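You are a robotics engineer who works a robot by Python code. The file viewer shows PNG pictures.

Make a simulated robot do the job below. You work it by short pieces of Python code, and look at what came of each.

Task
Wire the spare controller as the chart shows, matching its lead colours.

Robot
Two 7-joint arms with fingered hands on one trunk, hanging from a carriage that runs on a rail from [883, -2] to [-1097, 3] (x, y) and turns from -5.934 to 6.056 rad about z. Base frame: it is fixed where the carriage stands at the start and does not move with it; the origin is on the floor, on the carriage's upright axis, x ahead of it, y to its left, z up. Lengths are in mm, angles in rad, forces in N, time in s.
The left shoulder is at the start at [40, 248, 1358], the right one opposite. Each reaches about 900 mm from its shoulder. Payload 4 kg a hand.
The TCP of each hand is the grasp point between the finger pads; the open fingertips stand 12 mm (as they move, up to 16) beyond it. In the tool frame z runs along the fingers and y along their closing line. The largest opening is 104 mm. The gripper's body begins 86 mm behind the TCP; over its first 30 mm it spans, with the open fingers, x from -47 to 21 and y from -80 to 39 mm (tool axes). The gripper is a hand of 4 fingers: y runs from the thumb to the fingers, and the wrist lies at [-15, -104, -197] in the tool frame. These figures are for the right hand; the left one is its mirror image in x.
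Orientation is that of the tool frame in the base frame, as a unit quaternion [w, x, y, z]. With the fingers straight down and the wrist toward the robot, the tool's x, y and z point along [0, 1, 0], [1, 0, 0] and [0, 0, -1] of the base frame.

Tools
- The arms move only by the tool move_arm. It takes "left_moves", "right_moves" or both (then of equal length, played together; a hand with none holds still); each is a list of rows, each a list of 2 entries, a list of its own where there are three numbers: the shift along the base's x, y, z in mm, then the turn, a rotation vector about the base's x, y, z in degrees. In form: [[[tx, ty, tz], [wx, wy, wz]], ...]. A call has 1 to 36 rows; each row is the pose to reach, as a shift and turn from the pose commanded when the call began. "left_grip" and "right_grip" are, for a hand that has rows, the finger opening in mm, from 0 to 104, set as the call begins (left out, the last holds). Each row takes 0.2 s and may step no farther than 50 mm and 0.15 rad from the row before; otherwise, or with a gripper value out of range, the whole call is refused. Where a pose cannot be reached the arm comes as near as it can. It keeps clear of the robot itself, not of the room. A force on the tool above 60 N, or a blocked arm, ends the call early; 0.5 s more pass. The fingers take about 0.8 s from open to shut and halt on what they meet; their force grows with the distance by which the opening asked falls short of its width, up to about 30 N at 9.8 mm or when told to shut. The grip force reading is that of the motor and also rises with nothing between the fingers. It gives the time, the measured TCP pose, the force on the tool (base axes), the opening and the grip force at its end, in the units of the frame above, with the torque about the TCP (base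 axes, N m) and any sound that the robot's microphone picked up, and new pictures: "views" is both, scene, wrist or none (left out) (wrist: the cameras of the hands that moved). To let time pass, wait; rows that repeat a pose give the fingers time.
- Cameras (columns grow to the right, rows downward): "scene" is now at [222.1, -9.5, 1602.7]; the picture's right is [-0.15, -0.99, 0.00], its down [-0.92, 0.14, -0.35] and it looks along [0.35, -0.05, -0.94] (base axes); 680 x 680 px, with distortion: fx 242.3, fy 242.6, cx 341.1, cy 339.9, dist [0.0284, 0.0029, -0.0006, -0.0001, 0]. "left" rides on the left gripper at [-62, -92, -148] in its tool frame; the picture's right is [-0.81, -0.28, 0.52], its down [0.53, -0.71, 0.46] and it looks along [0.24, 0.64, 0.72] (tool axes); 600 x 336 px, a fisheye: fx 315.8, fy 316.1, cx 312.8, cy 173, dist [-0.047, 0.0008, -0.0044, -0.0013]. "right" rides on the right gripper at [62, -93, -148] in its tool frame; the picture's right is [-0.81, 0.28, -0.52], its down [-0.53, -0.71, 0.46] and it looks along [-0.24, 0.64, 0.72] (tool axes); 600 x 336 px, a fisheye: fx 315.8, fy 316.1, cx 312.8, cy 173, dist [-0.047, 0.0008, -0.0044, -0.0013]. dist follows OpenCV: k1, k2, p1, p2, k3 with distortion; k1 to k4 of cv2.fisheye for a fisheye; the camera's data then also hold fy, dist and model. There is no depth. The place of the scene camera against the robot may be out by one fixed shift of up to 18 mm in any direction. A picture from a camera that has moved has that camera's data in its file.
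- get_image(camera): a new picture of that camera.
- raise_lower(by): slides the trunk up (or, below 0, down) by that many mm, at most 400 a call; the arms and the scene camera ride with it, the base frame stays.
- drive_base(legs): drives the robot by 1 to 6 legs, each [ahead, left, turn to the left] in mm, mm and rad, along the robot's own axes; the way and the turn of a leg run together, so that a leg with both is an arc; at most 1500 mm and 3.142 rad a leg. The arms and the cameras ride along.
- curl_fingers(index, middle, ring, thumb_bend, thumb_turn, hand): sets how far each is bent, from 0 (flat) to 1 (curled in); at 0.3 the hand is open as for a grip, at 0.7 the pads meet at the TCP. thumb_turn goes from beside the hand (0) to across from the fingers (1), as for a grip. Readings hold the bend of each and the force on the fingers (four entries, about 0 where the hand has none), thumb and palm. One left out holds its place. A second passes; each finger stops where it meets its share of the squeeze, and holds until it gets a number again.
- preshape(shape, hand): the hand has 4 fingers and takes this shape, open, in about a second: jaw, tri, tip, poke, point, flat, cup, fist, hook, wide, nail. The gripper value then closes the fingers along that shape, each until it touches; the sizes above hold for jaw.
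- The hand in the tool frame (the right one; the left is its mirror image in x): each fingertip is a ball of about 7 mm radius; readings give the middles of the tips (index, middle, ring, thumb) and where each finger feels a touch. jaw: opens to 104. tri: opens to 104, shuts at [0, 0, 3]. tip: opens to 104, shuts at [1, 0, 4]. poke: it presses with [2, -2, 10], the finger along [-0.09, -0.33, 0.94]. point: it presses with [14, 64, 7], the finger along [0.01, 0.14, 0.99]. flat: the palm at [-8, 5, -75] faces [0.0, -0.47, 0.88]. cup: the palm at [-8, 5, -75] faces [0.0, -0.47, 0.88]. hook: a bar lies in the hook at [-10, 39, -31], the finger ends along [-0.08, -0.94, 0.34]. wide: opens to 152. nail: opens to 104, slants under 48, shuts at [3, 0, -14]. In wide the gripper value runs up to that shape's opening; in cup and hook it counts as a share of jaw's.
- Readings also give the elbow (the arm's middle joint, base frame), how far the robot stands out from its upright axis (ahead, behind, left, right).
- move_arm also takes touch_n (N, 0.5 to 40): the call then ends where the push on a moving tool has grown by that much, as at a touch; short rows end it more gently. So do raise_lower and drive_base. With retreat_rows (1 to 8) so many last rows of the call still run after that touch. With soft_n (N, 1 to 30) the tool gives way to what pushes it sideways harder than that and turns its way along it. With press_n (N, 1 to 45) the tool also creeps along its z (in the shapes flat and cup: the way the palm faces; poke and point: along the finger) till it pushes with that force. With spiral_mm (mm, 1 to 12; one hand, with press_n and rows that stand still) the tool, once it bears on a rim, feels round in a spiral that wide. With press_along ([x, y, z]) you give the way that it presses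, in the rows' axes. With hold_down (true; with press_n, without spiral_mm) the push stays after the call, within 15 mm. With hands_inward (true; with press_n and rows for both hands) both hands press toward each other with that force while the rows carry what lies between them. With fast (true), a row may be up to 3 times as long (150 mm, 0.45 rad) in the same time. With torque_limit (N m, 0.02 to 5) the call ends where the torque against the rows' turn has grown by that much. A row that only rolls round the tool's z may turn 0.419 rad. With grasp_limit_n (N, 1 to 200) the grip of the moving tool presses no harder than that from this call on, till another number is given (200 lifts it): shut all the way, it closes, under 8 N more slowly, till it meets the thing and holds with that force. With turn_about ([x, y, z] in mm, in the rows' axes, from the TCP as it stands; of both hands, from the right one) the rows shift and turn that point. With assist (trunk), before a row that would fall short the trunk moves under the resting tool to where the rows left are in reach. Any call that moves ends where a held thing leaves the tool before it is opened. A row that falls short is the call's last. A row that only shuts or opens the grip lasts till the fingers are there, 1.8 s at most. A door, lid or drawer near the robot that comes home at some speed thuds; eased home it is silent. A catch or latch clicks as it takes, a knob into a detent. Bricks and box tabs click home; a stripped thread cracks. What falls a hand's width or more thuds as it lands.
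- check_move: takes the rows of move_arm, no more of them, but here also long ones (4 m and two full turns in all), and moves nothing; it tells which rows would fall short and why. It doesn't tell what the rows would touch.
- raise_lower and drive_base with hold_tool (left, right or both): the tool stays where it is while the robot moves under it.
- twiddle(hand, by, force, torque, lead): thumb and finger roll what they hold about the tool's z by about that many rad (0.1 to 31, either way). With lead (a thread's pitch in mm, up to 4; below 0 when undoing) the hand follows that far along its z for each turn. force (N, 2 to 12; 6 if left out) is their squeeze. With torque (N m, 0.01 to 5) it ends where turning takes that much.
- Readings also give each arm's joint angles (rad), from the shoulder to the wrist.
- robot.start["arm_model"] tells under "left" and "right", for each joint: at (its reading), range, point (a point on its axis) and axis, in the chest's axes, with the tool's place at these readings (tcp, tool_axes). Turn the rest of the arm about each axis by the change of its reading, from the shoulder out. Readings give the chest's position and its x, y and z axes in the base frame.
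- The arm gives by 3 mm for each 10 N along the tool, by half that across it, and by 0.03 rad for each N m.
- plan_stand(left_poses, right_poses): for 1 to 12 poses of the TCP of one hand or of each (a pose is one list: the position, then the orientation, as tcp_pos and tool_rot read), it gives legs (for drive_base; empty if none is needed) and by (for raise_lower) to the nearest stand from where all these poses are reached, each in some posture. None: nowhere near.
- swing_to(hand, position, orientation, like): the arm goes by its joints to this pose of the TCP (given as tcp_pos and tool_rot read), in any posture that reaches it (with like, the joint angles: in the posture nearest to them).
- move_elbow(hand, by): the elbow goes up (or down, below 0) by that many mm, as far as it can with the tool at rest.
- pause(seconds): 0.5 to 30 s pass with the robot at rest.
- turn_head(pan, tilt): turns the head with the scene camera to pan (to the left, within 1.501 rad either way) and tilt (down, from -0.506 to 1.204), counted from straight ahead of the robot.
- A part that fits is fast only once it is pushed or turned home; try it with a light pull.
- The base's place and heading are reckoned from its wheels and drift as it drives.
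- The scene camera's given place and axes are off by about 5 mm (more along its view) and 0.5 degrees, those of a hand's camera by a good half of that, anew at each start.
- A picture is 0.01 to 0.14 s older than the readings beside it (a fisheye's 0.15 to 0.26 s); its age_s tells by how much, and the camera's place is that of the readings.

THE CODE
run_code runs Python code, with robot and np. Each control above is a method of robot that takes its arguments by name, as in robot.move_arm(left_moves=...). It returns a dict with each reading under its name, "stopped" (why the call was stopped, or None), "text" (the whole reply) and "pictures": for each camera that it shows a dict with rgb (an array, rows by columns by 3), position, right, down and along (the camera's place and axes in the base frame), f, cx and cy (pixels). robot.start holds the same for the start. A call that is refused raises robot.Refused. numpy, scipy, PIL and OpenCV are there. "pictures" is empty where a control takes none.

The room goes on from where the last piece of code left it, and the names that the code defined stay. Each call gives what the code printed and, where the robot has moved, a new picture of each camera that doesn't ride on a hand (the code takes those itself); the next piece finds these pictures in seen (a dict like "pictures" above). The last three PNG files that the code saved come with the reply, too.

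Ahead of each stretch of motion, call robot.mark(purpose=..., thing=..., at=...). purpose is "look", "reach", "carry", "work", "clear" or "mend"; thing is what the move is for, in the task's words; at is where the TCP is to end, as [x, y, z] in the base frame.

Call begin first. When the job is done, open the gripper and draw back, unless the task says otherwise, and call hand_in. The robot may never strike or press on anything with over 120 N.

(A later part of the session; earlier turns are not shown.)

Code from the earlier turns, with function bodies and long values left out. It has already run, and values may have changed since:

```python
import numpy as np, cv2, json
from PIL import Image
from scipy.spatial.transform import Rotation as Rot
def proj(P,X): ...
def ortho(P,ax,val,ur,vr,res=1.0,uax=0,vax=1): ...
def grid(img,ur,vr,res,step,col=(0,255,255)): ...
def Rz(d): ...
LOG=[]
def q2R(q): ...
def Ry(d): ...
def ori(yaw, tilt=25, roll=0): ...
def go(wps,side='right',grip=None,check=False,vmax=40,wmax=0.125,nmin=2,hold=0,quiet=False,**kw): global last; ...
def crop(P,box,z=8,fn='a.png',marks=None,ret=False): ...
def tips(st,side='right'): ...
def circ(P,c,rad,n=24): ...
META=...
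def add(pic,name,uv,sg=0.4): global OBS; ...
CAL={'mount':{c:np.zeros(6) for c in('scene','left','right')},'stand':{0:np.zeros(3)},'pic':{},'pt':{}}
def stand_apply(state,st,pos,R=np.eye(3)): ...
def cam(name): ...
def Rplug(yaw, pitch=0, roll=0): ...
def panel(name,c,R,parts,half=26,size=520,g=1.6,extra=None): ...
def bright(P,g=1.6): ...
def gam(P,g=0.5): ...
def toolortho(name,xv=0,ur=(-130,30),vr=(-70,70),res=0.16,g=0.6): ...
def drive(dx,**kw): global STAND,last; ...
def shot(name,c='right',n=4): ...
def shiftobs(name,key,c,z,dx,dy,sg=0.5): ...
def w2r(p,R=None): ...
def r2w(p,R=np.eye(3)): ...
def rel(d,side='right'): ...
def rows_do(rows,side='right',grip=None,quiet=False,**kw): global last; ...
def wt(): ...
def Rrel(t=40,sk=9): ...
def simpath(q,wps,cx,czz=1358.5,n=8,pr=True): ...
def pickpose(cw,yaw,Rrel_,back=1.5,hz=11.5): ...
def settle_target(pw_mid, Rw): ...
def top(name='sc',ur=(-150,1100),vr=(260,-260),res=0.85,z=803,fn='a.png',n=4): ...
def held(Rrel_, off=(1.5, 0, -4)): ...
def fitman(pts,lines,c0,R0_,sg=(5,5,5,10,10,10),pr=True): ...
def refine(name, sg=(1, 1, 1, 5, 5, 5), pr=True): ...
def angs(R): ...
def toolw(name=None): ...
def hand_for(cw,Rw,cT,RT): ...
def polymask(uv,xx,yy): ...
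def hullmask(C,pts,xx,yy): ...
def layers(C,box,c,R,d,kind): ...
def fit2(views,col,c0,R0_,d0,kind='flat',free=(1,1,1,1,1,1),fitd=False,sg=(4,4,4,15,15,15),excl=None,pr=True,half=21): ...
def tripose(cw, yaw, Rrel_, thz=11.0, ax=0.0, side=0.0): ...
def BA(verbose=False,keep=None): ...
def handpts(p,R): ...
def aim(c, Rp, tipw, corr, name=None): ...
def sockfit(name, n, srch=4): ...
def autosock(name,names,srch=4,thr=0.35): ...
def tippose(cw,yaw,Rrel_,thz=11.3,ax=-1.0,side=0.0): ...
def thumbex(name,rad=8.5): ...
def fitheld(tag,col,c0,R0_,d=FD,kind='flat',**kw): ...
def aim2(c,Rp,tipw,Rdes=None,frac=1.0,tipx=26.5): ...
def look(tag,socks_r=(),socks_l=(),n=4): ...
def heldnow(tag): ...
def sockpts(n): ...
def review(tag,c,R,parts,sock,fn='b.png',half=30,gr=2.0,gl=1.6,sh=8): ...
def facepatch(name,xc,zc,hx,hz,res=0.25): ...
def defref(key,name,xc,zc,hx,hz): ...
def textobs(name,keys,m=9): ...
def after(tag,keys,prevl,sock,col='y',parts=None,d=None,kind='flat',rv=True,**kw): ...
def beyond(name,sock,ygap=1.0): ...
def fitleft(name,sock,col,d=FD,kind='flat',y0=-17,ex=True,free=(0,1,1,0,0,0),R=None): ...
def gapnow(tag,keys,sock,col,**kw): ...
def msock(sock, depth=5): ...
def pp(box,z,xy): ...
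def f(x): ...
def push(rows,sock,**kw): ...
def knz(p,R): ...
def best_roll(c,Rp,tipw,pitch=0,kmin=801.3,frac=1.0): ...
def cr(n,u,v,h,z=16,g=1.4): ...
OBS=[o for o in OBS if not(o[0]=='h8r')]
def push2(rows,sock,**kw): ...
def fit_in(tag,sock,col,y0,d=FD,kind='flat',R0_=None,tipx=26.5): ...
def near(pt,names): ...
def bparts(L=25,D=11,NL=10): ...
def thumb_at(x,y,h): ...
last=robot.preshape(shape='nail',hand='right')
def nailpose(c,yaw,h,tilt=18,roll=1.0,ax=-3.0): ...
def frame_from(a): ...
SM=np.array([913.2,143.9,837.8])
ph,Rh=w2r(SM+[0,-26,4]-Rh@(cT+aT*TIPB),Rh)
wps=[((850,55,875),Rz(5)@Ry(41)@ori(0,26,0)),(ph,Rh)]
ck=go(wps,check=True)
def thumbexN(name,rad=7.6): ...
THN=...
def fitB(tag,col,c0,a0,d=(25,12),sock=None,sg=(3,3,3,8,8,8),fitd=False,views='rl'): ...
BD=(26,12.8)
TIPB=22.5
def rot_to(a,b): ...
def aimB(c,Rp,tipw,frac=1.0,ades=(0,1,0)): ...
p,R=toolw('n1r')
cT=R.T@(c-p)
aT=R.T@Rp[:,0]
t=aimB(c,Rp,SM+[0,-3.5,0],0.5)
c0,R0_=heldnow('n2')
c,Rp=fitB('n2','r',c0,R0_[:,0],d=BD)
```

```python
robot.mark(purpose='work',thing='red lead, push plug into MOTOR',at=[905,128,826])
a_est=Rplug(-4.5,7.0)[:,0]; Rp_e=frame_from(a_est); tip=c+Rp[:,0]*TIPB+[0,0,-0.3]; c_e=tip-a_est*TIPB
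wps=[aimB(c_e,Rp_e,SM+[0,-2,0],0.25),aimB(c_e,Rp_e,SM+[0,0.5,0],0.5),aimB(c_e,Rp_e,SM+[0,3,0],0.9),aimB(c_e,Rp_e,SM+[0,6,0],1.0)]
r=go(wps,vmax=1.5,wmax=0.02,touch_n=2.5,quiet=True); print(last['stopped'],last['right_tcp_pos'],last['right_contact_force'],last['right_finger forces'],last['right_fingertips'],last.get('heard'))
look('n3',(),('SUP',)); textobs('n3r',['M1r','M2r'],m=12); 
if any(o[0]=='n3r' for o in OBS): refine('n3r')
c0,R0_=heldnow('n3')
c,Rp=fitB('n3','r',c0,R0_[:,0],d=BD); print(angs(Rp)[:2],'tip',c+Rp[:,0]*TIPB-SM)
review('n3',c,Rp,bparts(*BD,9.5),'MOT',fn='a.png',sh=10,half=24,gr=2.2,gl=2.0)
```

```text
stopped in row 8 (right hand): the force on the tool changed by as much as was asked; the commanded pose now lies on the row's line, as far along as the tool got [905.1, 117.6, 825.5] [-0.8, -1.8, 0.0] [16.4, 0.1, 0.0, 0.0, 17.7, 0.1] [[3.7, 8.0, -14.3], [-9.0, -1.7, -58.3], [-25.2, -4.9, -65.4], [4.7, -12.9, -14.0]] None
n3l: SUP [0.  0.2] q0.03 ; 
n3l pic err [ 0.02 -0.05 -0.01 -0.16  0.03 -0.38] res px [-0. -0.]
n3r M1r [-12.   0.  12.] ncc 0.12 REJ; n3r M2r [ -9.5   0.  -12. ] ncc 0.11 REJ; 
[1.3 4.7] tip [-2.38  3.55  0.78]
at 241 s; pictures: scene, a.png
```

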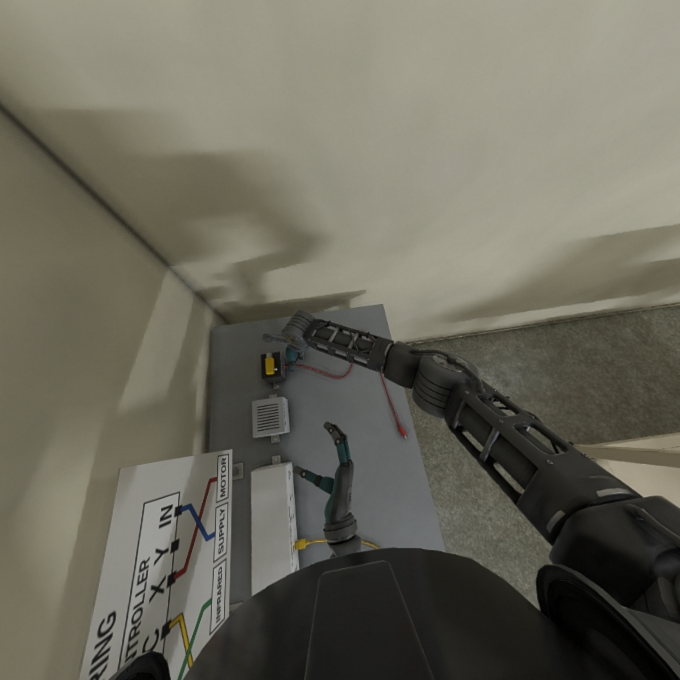

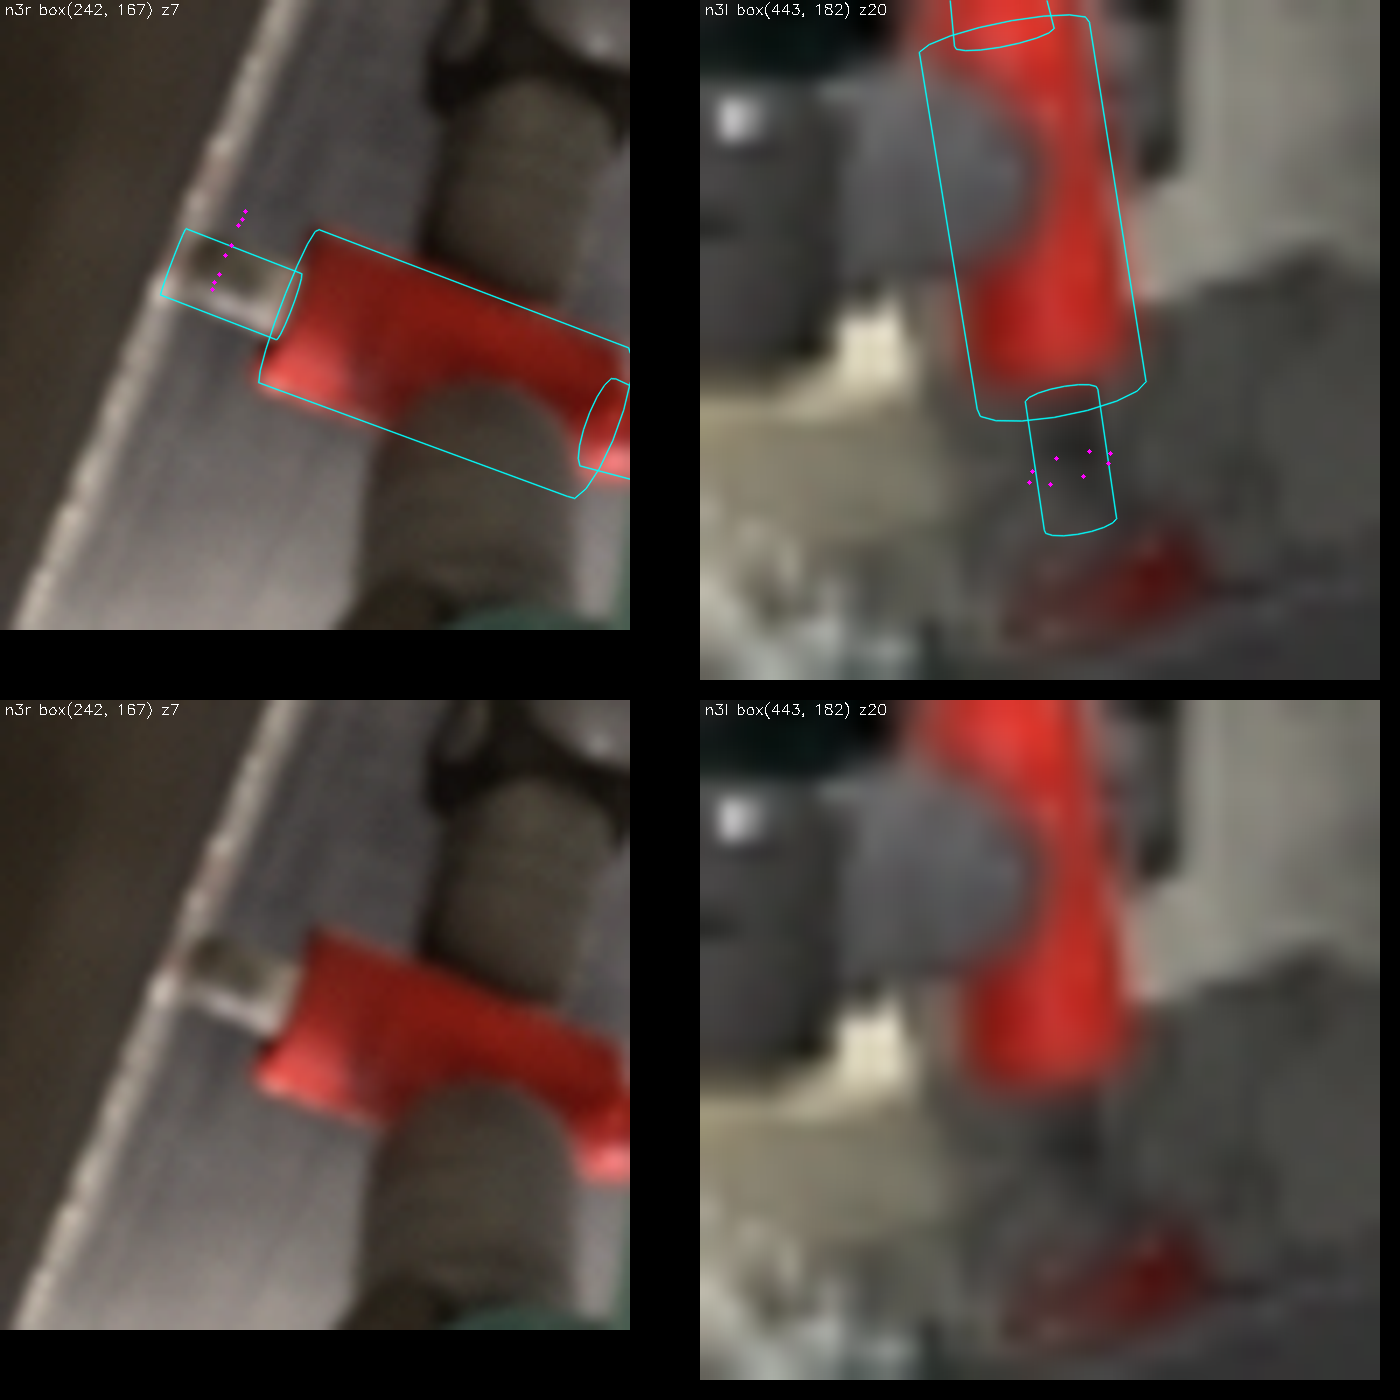

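```python
im=ortho(gam(cam('n1r'),0.7),1,143.9,(875,950),(880,825),0.1,0,2); Image.fromarray(grid(im,(875,950),(880,825),0.1,5)).save('a.png')
a=crop(bright(cam('n3r'),2.0),(225,130,325,290),6,ret=True); b=crop(bright(cam('n2r'),2.0),(215,120,315,280),6,ret=True)
Image.fromarray(np.hstack([a,b])).save('b.png')
print(cam('n3r')['position'],cam('n2r')['position'])
```

```text
[ 935.04  141.06 1005.94] [ 933.85  116.03 1004.9 ]
at 241 s; pictures: a.png, b.png
```

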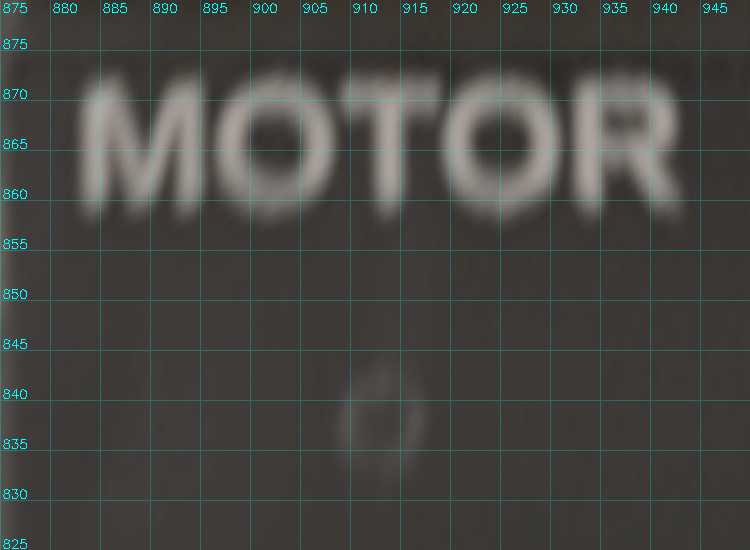

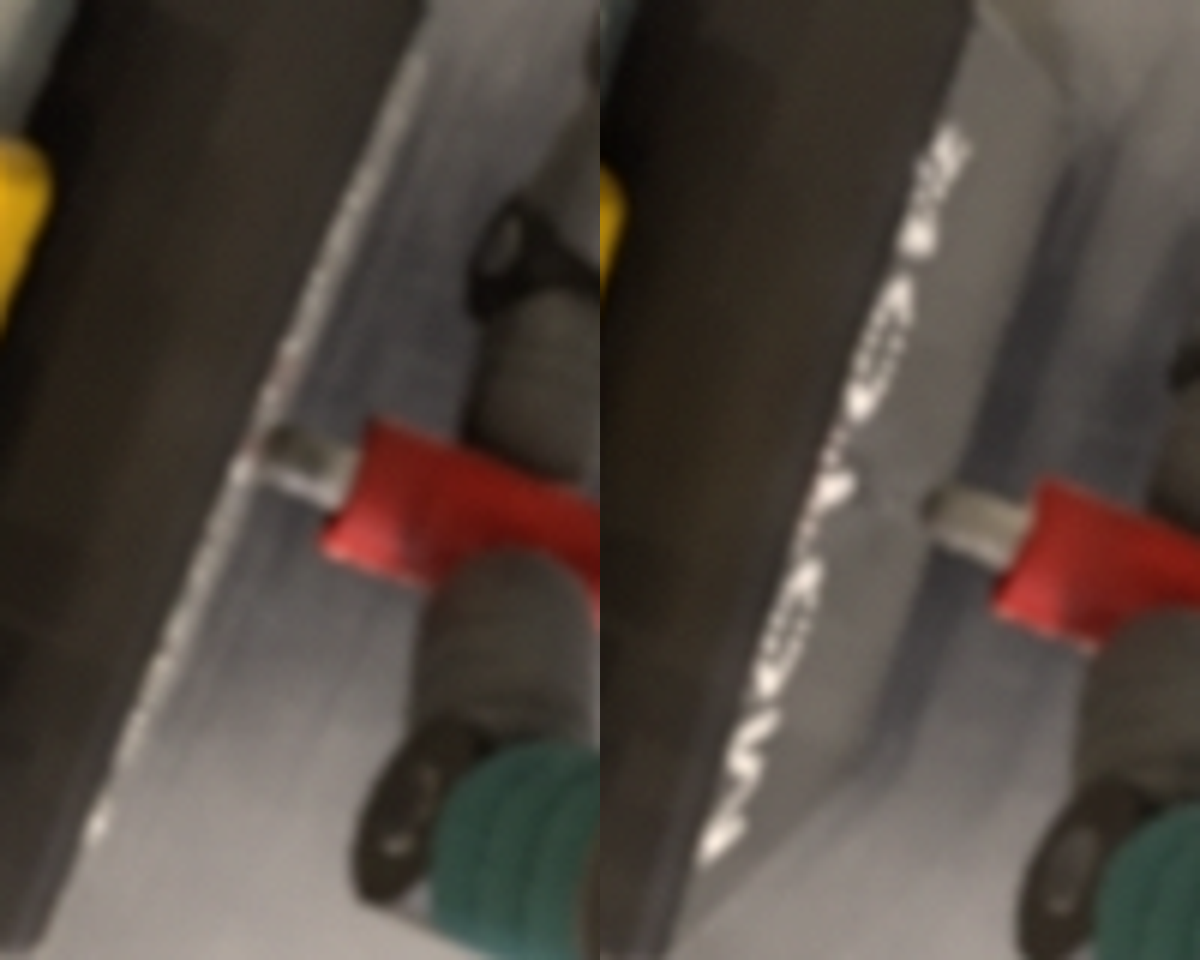

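```python
CAL['pt']['MT']=np.array([913.8,143.9,865.0]); CAL['pt']['MM']=np.array([884.3,143.9,865.5])
add('n3r','MT',pp((225,130),6,(243,468)),0.5); add('n3r','MM',pp((225,130),6,(97,828)),0.5); refine('n3r',sg=(1.5,1.5,1,5,5,5))
c0,R0_=heldnow('n3')
c,Rp=fitB('n3','r',c0,R0_[:,0],d=BD); print(angs(Rp)[:2],'tip',c+Rp[:,0]*TIPB-SM)
review('n3',c,Rp,bparts(*BD,9.5),'MOT',fn='a.png',sh=12,half=18,gr=2.2,gl=2.4)
```

```text
n3r pic err [-0.33 -1.8  -6.03 -2.63 -2.91  0.66] res px [-0.1  0.3  0.1 -0.3]
[0.6 4.5] tip [-1.29  1.47  0.42]
at 241 s; pictures: a.png
```

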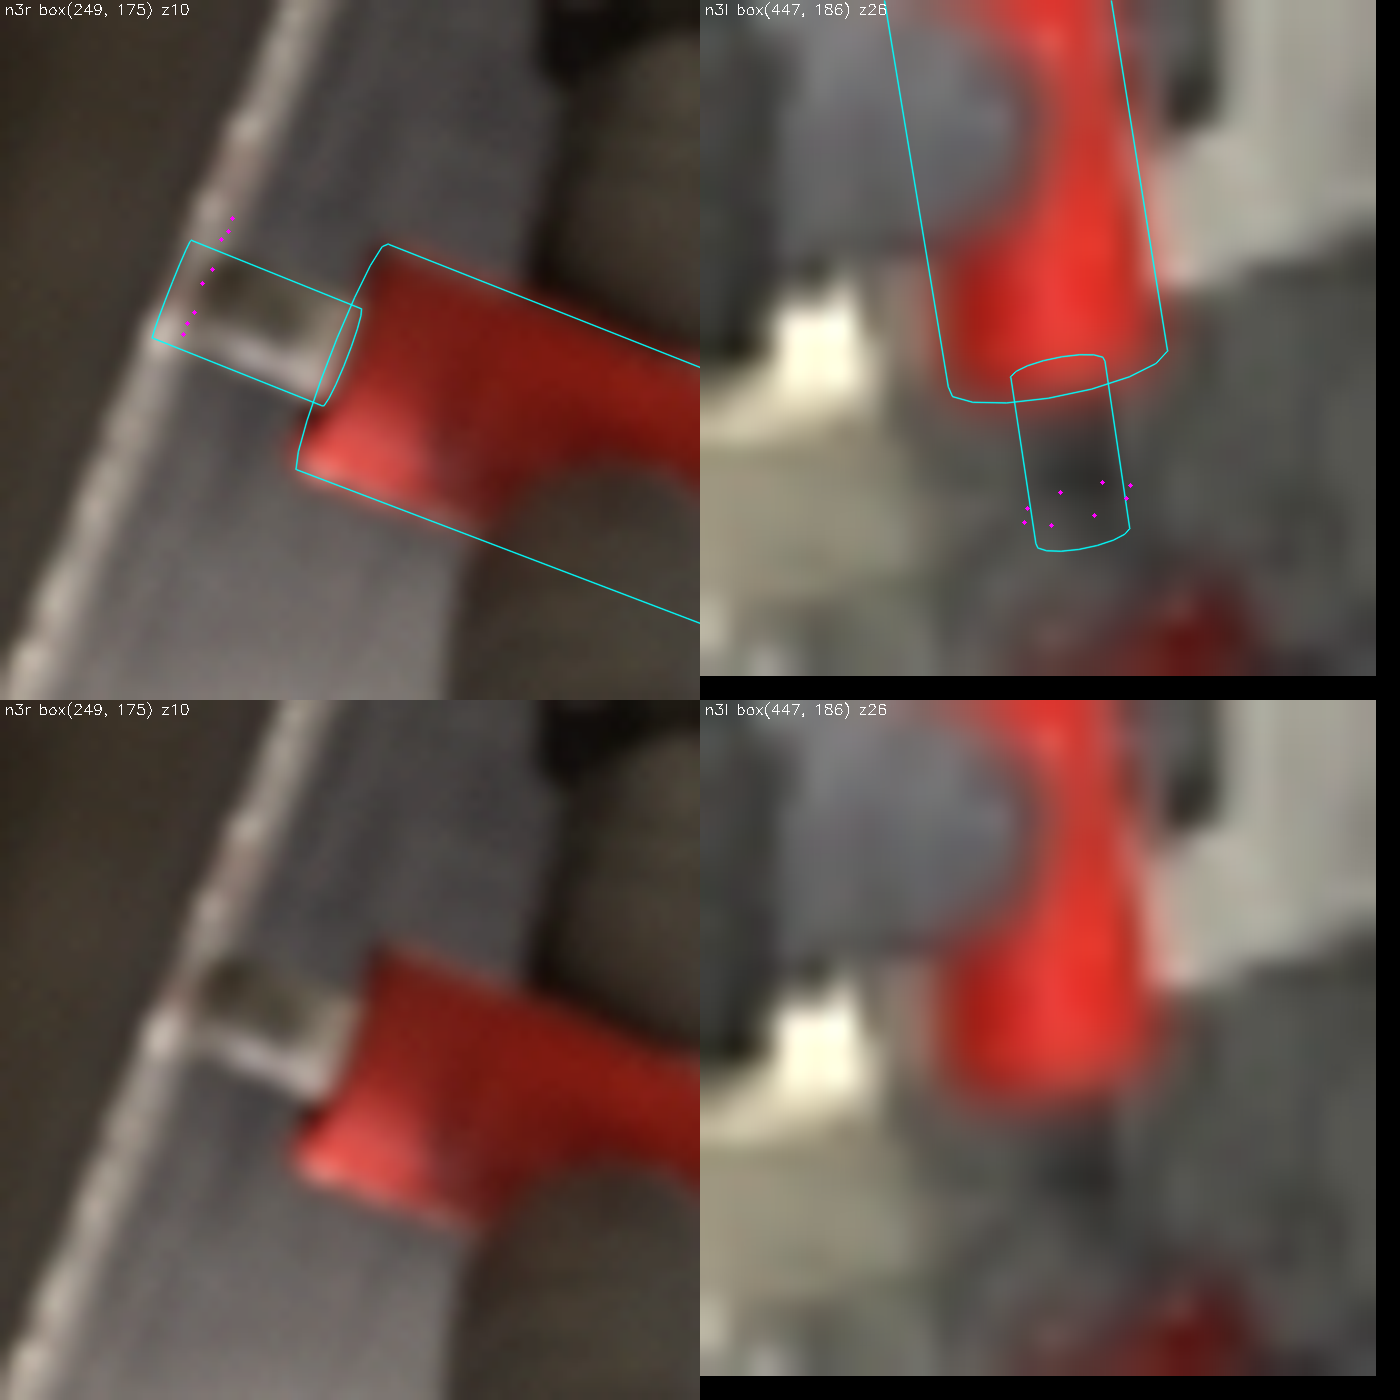

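```python
shot('n4r','right',6); shot('n4l','left',6)
for v in 'rl':
    if 'n3'+v in CAL['pic']: CAL['pic']['n4'+v]=CAL['pic']['n3'+v].copy()
p,R=toolw('n4r'); c0=p+R@cT; a0=R@aT
c,Rp=fitB('n4','red',c0,a0,BD,'MOT')
print(c,Rp[:,0],c+Rp[:,0]*TIPB-CAL['pt']['MOT'])
review('n4',c,Rp,bparts(*BD,9.5),'MOT',half=24,sh=14)
Image.fromarray(bright(cam('n4r'),1.6)).resize((1200,672)).save('a.png')
```

```text
Traceback (most recent call last):
  File "code157", line 5, in <module>
    c,Rp=fitB('n4','red',c0,a0,BD,'MOT')
         ~~~~^^^^^^^^^^^^^^^^^^^^^^^^^^^
  File "code150", line 7, in fitB
    c,R,dd=fit2([tag+v for v in views],col,c0,frame_from(a0),d,'barrel',free=(1,1,1,1,0,1),sg=sg,half=18,excl=ex,fitd=fitd,pr=fitd)
           ~~~~^^^^^^^^^^^^^^^^^^^^^^^^^^^^^^^^^^^^^^^^^^^^^^^^^^^^^^^^^^^^^^^^^^^^^^^^^^^^^^^^^^^^^^^^^^^^^^^^^^^^^^^^^^^^^^^^^^^^
  File "code40", line 30, in fit2
    a=alpha(rgb,col); a=np.maximum(a-max(0,np.percentile(a,30)),0); a/=np.percentile(a,97); w=np.ones(a.shape)
                                           ~~~~~~~~~~~~~^^^^^^
TypeError: unsupported operand type(s) for -: 'NoneType' and 'NoneType'
at 241 s; pictures: none, as the robot has not moved
```

```python
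c,Rp=fitB('n4','r',c0,a0,BD,'MOT')
print(c,Rp[:,0],c+Rp[:,0]*TIPB-CAL['pt']['MOT'])
review('n4',c,Rp,bparts(*BD,9.5),'MOT',half=24,sh=14)
Image.fromarray(bright(cam('n4r'),1.6)).resize((1200,672)).save('a.png')
```

```text
[912.16 122.94 836.45] [-0.01  1.    0.08] [-1.28  1.47  0.38]
Traceback (most recent call last):
  File "code159", line 4, in <module>
    Image.fromarray(bright(cam('n4r'),1.6)).resize((1200,672)).save('a.png')
    ~~~~~~~~~~~~~~~^^^^^^^^^^^^^^^^^^^^^^^^
AttributeError: 'dict' object has no attribute '__array_interface__'
at 241 s; pictures: b.png
```

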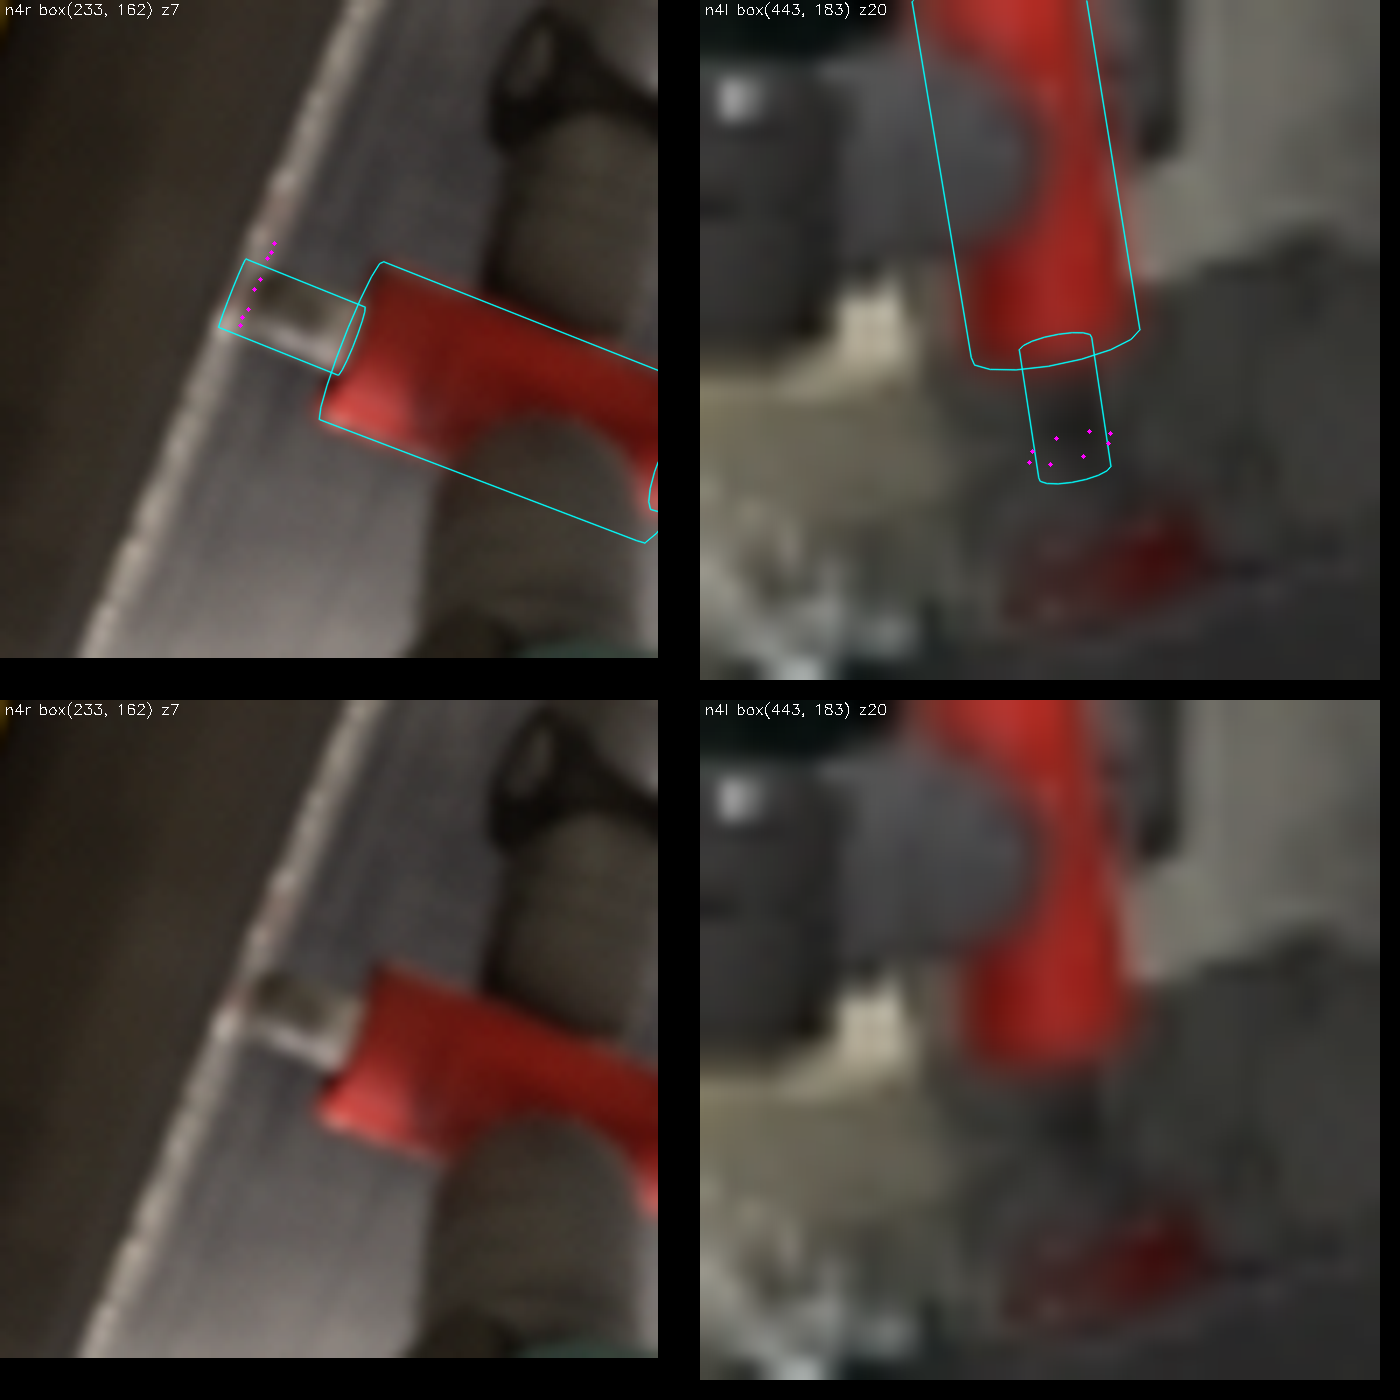

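```python
ims=[]
for n in ['n0r','n1r','n2r','n4r']:
    try:
        ims.append(panel(n,CAL['pt']['MOT'],np.eye(3),None,half=14,size=700,g=2.6,extra=sockpts('MOT')))
        C=cam(n); print(n,C['position'],C['position']-CAL['pt']['MOT'])
    except Exception as e: print(n,e)
Image.fromarray(np.vstack([np.hstack(ims[:2]),np.hstack(ims[2:])])).save('a.png')
C=cam('n4r'); print(proj(C,[CAL['pt']['MOT'],CAL['pt']['MOT']+[1,0,0],CAL['pt']['MOT']+[0,1,0],CAL['pt']['MOT']+[0,0,1]]))
C=cam('n4l'); print(C['position'],proj(C,[CAL['pt']['MOT'],CAL['pt']['MOT']+[1,0,0],CAL['pt']['MOT']+[0,1,0],CAL['pt']['MOT']+[0,0,1]]))
```

```text
n0r [ 802.76   42.33 1076.07] [-110.44 -101.57  238.27]
n1r [ 933.25   76.15 1005.31] [ 20.05 -67.75 167.51]
n2r [ 933.85  116.03 1004.9 ] [ 20.65 -27.87 167.1 ]
n4r [934.72 139.26 999.91] [ 21.52  -4.64 162.11]
[[269.3  202.18]
 [270.03 200.41]
 [267.52 201.42]
 [269.15 202.39]]
[484.17  17.94 948.  ] [[461.01 204.88]
 [460.81 204.75]
 [461.15 205.54]
 [460.39 205.1 ]]
at 241 s; pictures: a.png
```

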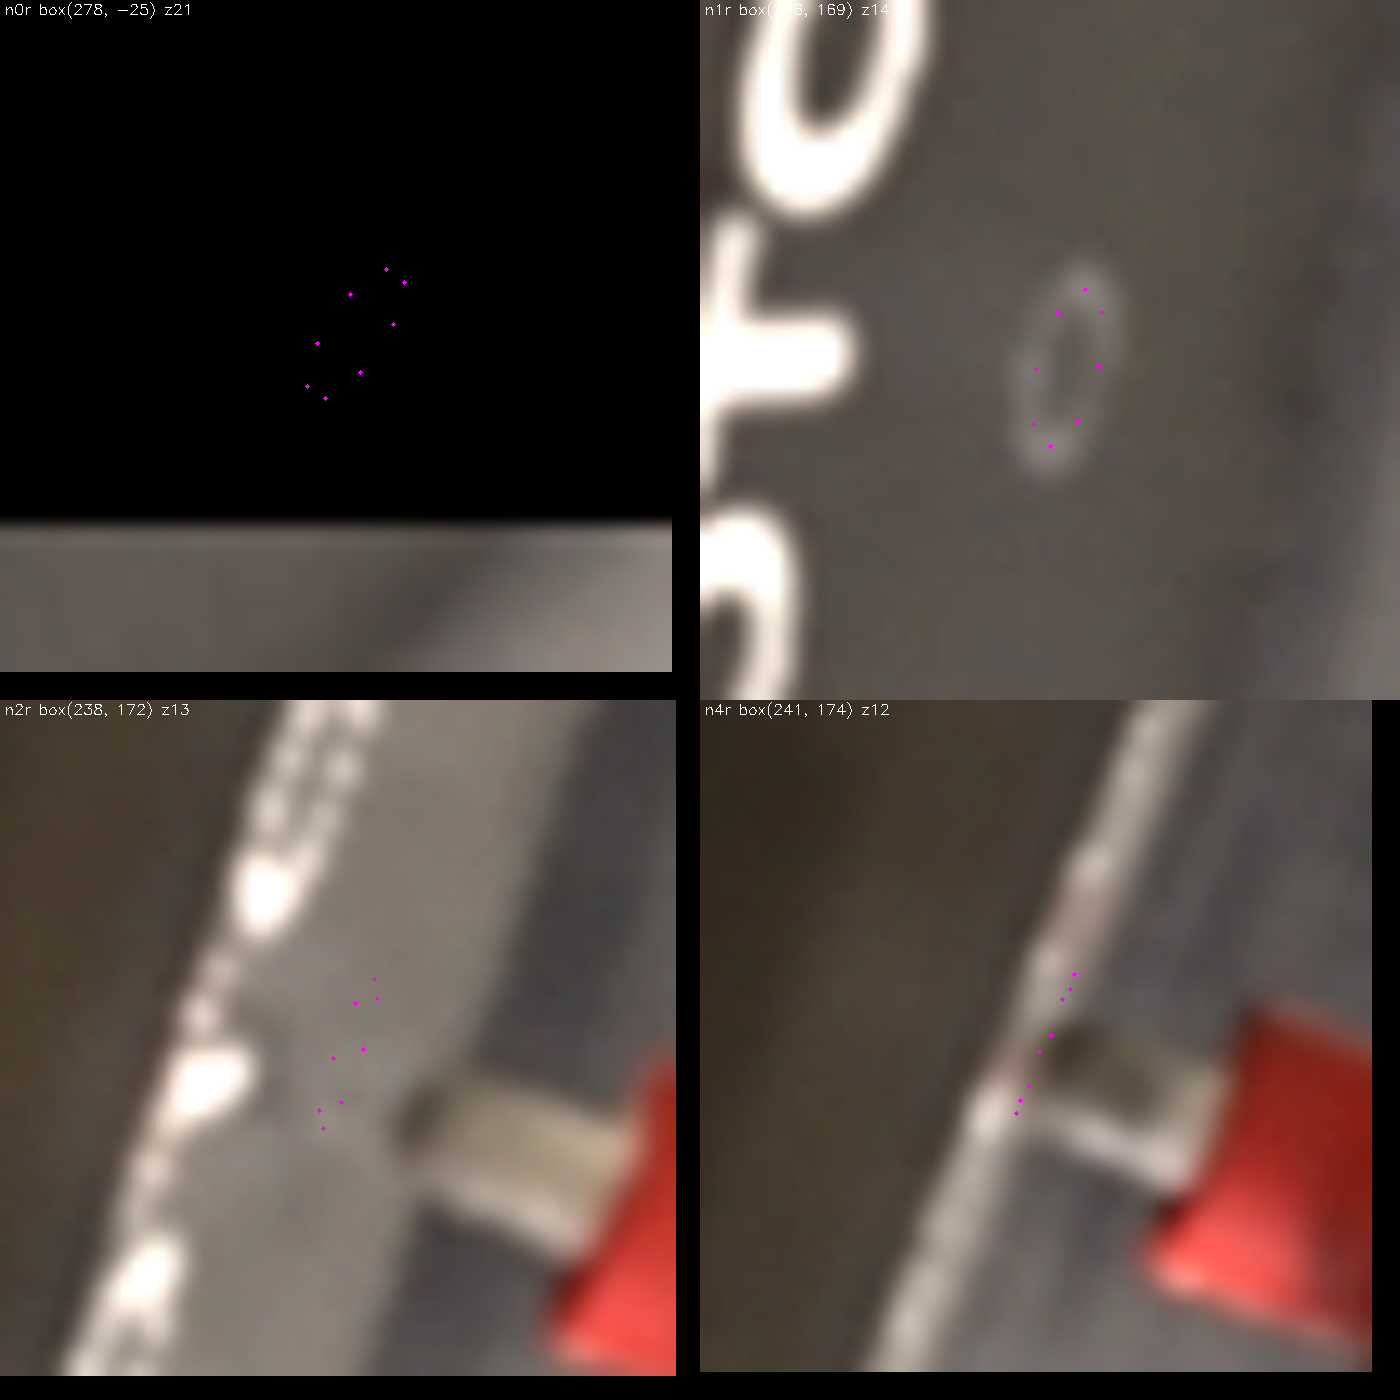

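```python
robot.mark(purpose='work',thing='red plug into MOTOR',at=[906.3,127,825.5])
push([(0.6,-0.3,0),(1.2,0,-0.1),(1.2,1,-0.1),(1.2,2,-0.1),(1.2,3,-0.1),(1.2,4,-0.1),(1.2,5,-0.1),(1.2,5,-0.1)],'MOT',touch_n=4)
def relook(tag,prev,col,sock,half=24):
    shot(tag+'r','right',6); shot(tag+'l','left',6)
    for v in 'rl':
        if prev+v in CAL['pic']: CAL['pic'][tag+v]=CAL['pic'][prev+v].copy()
    p,R=toolw(tag+'r'); c,Rp=fitB(tag,col,p+R@cT,R@aT,BD,sock)
    print('c',c,'axis',Rp[:,0],'tip rel',c+Rp[:,0]*TIPB-CAL['pt'][sock],'in hand',R.T@(c-p),R.T@Rp[:,0])
    review(tag,c,Rp,bparts(*BD,9.5),sock,half=half,sh=10); return c,Rp
c,Rp=relook('n5','n4','r','MOT')
```

```text
stopped stopped in row 5 (right hand): the force on the tool changed by as much as was asked; the commanded pose now lies on the row's line, as far along as the tool got | heard None | tcp [906.4, 116.5, 824.2] cmd [906.4 116.5 824.2] F [-2.2, -1.5, 2.0] None fing [24.9, 0.0, 0.0, 0.0, 27.8, 0.1] [3.7, 8.0, -14.3] [4.7, -12.9, -14.0]
F on plug [ 2.2  1.5 -2. ] M about nose [ 23.  27. -22.]
c [912.35 119.67 837.22] axis [0.03 1.   0.01] tip rel [-0.14 -1.74 -0.38] in hand [  7.19  -7.54 -18.91] [0.98 0.01 0.22]
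at 242 s; pictures: scene, b.png
```

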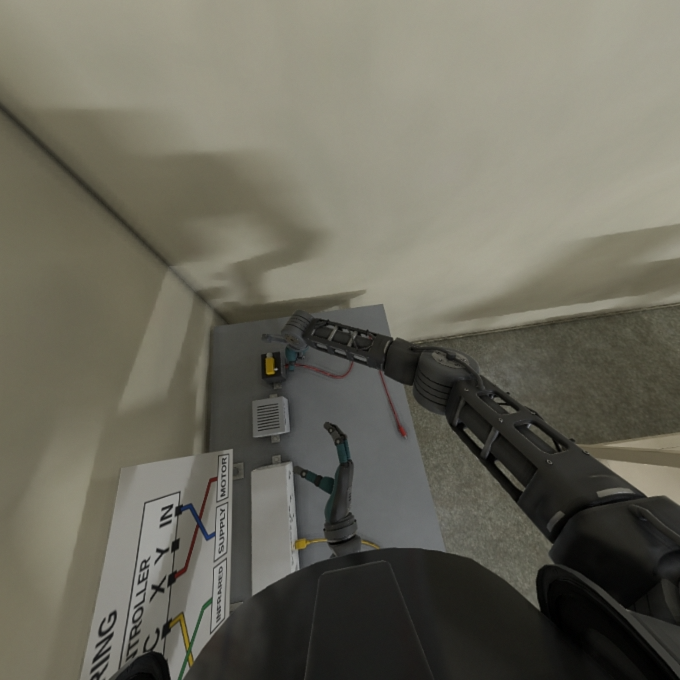

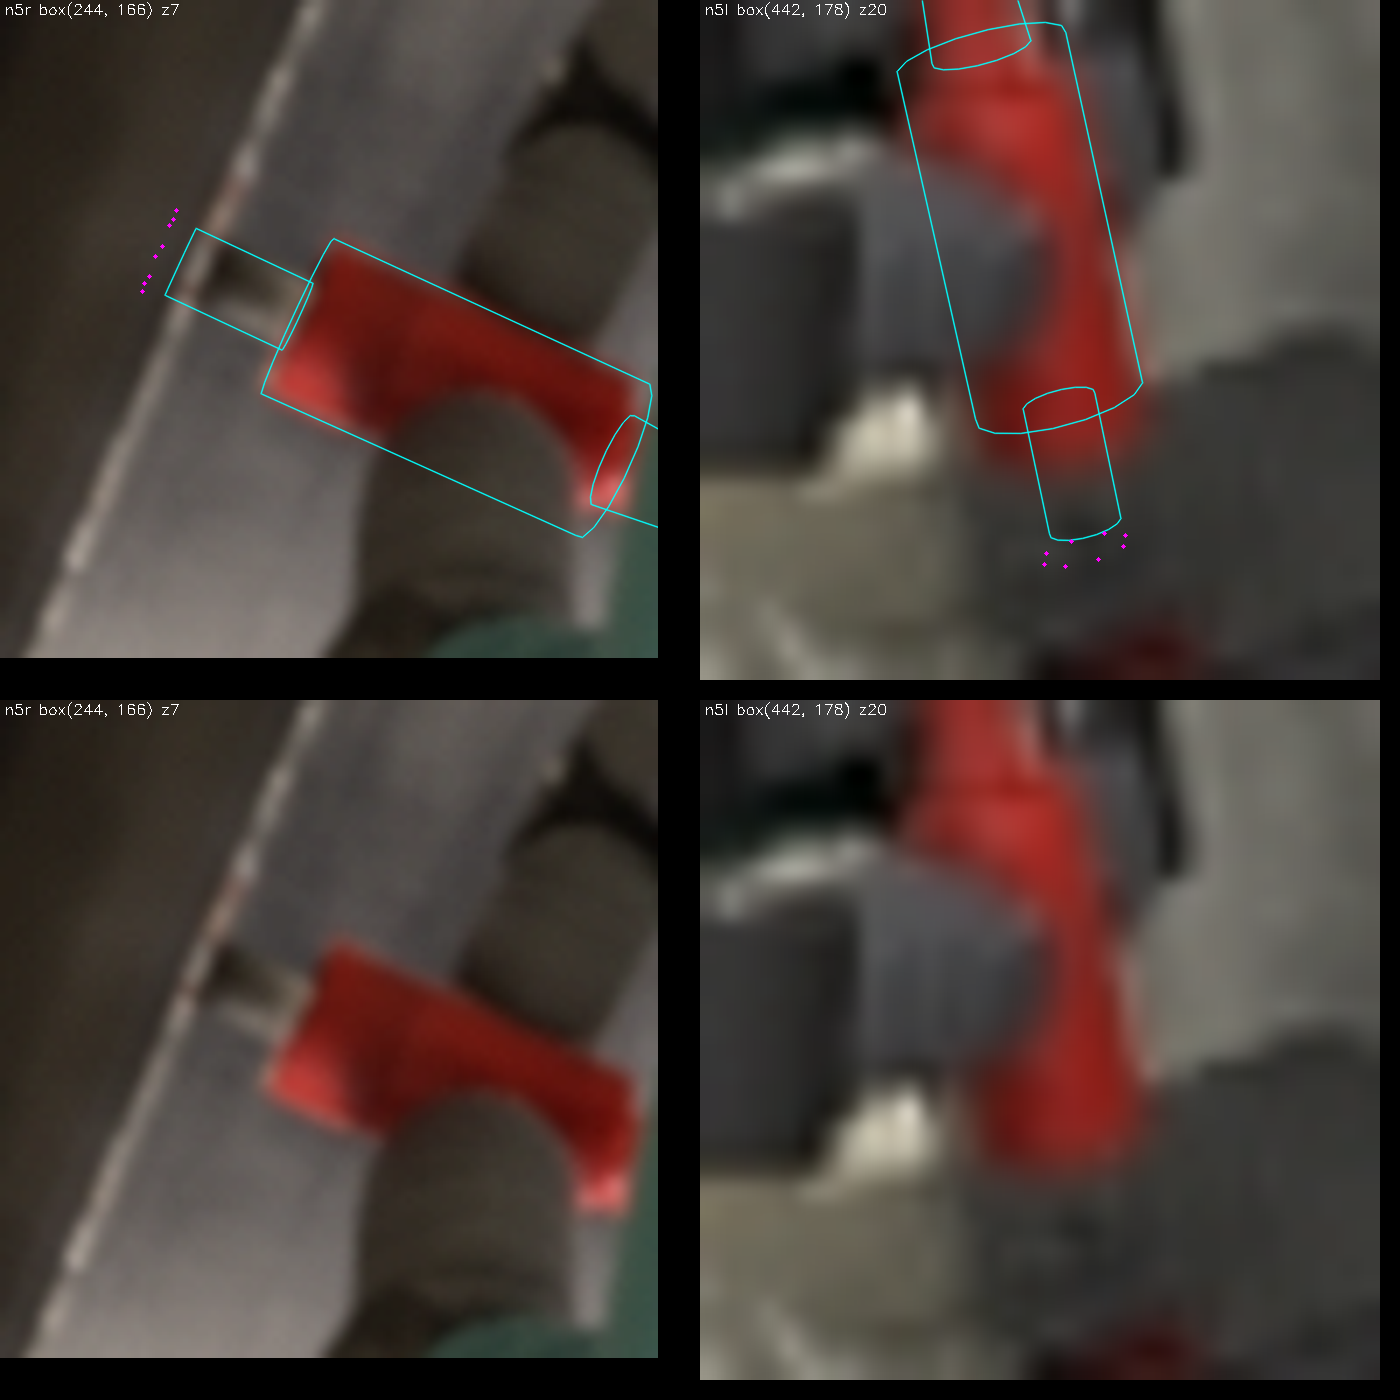

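```python
for r in LOG[-7:]:
    print(r['time'],r['right_tcp_pos'],np.round(Rot.from_matrix(q2R(r['right_tool_rot'])@q2R(LOG[-2]['right_tool_rot']).T).as_rotvec(degrees=True),2),r['right_contact_force'],r.get('right_mean force'),r['right_ft_torque'],r['right_finger forces'],r['right_grip_width'],r['right_joint angles'],r['chest position'],bool(r['stopped']))
print(last['text'])
```

```text
226.5 [659.1, -100.4, 820.0] [ 35.1  -28.94  86.99] [-0.3, -0.1, -1.0] None [0.01, 0.02, 0.01] [11.4, 0.0, 0.1, 0.0, 11.4, 0.1] 6.0 [0.672, 0.789, -1.457, 1.689, 1.641, -0.855, -0.932] [358.5, -0.6, 1358.8] False
229.8 [667.7, 23.8, 894.8] [ 3.14  2.4  12.36] [0.1, 0.4, 0.2] None [0.02, -0.03, 0.01] [12.9, 0.0, 0.0, 0.0, 12.9, 0.1] 6.0 [0.724, 0.457, -1.368, 1.791, 0.99, -1.349, 1.192] [358.5, -0.5, 1358.5] False
235.1 [770.4, 22.5, 894.3] [ 3.12  2.31 12.53] [0.5, -0.7, -0.2] None [-0.02, 0.01, 0.0] [12.8, 0.0, 0.0, 0.0, 12.9, 0.0] 6.0 [0.724, 0.457, -1.368, 1.791, 0.988, -1.347, 1.192] [458.2, -1.1, 1359.1] True
237.3 [903.8, 96.7, 823.9] [12.24 -0.23 -9.85] [-0.3, 0.5, 0.9] None [0.01, -0.02, -0.01] [12.7, 0.1, 0.1, 0.1, 12.5, 0.0] 5.6 [0.686, 0.164, -1.232, 1.168, 0.972, -1.021, 1.176] [458.2, -1.0, 1359.1] False
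238.4 [904.9, 115.1, 822.5] [ 6.33 -0.11 -3.72] [0.1, -0.3, 0.3] None [0.03, -0.01, -0.01] [12.6, 0.0, 0.0, 0.0, 12.3, 0.0] 5.6 [0.764, 0.049, -1.3, 1.037, 0.977, -1.093, 1.124] [458.4, -1.2, 1359.3] False
240.5 [905.1, 117.6, 825.5] [0. 0. 0.] [-0.8, -1.8, 0.0] None [-0.02, -0.01, 0.01] [16.4, 0.1, 0.0, 0.0, 17.7, 0.1] 5.3 [0.831, -0.031, -1.365, 0.942, 0.986, -1.168, 1.107] [458.1, -1.1, 1358.8] True
242.0 [906.4, 116.5, 824.2] [-0.03 -0.22  0.42] [-2.2, -1.5, 2.0] None [0.06, -0.07, 0.08] [24.9, 0.0, 0.0, 0.0, 27.8, 0.1] 4.8 [0.864, -0.031, -1.424, 0.934, 1.038, -1.143, 1.114] [458.0, -1.2, 1359.6] True
time: 242.0
left_tcp_pos: [664.5, 57.8, 989.0]
left_tool_rot: [-0.163, 0.711, 0.327, 0.601]
left_contact_force: [-0.2, 0.2, 0.6]
left_ft_torque: [0.02, 0.02, 0.01]
left_grip_width: 104.0
left_gripper_force: 0.0
left_shape: jaw
left_bend: [0.3, 0.3, 0.3, 0.3, 0.97]
left_finger forces: [0.0, 0.1, 0.1, 0.0, 0.1, 0.0]
left_fingertips: [[-6.3, 57.2, 2.6], [11.3, 59.7, 3.7], [27.7, 59.9, -0.6], [0.5, -59.0, 1.8]]
left_joint angles: [-0.955, 0.161, -0.841, 2.046, 0.848, 0.93, -2.574]
left_elbow: [247.1, 279.0, 1156.5]
right_tcp_pos: [906.4, 116.5, 824.2]
right_tool_rot: [-0.32, 0.692, 0.628, -0.157]
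right_contact_force: [-2.2, -1.5, 2.0]
right_ft_torque: [0.06, -0.07, 0.08]
right_grip_width: 4.8
right_gripper_force: 30.5
right_shape: nail
right_bend: [0.75, 1.0, 1.0, 0.5, 1.0]
right_finger forces: [24.9, 0.0, 0.0, 0.0, 27.8, 0.1]
right_fingertips: [[3.7, 8.0, -14.3], [-9.0, -1.7, -58.3], [-25.2, -4.9, -65.4], [4.7, -12.9, -14.0]]
right_touch: [[2.3, 3.7, -11.4], -, -, [5.9, -7.7, -11.7]]
right_joint angles: [0.864, -0.031, -1.424, 0.934, 1.038, -1.143, 1.114]
right_elbow: [747.8, -209.1, 1152.0]
right joints allow a turn about the tool's z of: [0.524, -1.222]
trunk travel left (down, up): [-481.0, 282.0]
robot x, y, heading: [458.8, -1.7, -0.009]
stands out: [539.0, 296.0, 353.0, 306.0]
chest position: [458.0, -1.2, 1359.6]
chest axes: [[1.0, -0.0064, -0.0003], [0.0064, 1.0, -0.0001], [0.0003, 0.0001, 1.0]]
head pan, tilt: [-0.152, 1.21]
stops so far: 1
stopped in row 5 (right hand): the force on the tool changed by as much as was asked; the commanded pose now lies on the row's line, as far along as the tool got
at 242 s; pictures: none, as the robot has not moved
```

```python
push([(-0.5,0.8,0.6),(-0.6,2,0.8),(-0.6,3.2,1.0),(-0.6,4.4,1.2),(-0.6,5.6,1.4),(-0.6,5.6,1.4),(-0.6,5.6,1.4)],'MOT')
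print(last['right_touch'])
c,Rp=relook('n6','n5','r','MOT')
box=(235,160,345,260)
Image.fromarray(np.hstack([crop(bright(cam(n),2),box,5,ret=True) for n in('n4r','n5r','n6r')])).save('a.png')
```

```text
stopped None | heard None | tcp [906.6, 119.1, 825.0] cmd [905.8 122.1 825.6] F [-3.0, -5.4, 1.9] [-2.94, -5.72, 1.37] fing [25.9, 0.0, 0.0, 0.1, 28.0, 0.0] [3.7, 8.0, -14.3] [4.7, -12.9, -14.0]
F on plug [ 2.94  5.72 -1.37] M about nose [ 22. -27.  17.]
[[2.9, 4.0, -12.6], None, None, [5.5, -7.7, -12.3]]
c [912.51 122.71 835.83] axis [ 0.01  1.   -0.01] tip rel [-0.36  1.31 -2.11] in hand [  6.56  -6.61 -17.56] [0.97 0.   0.24]
at 243 s; pictures: scene, b.png, a.png
```

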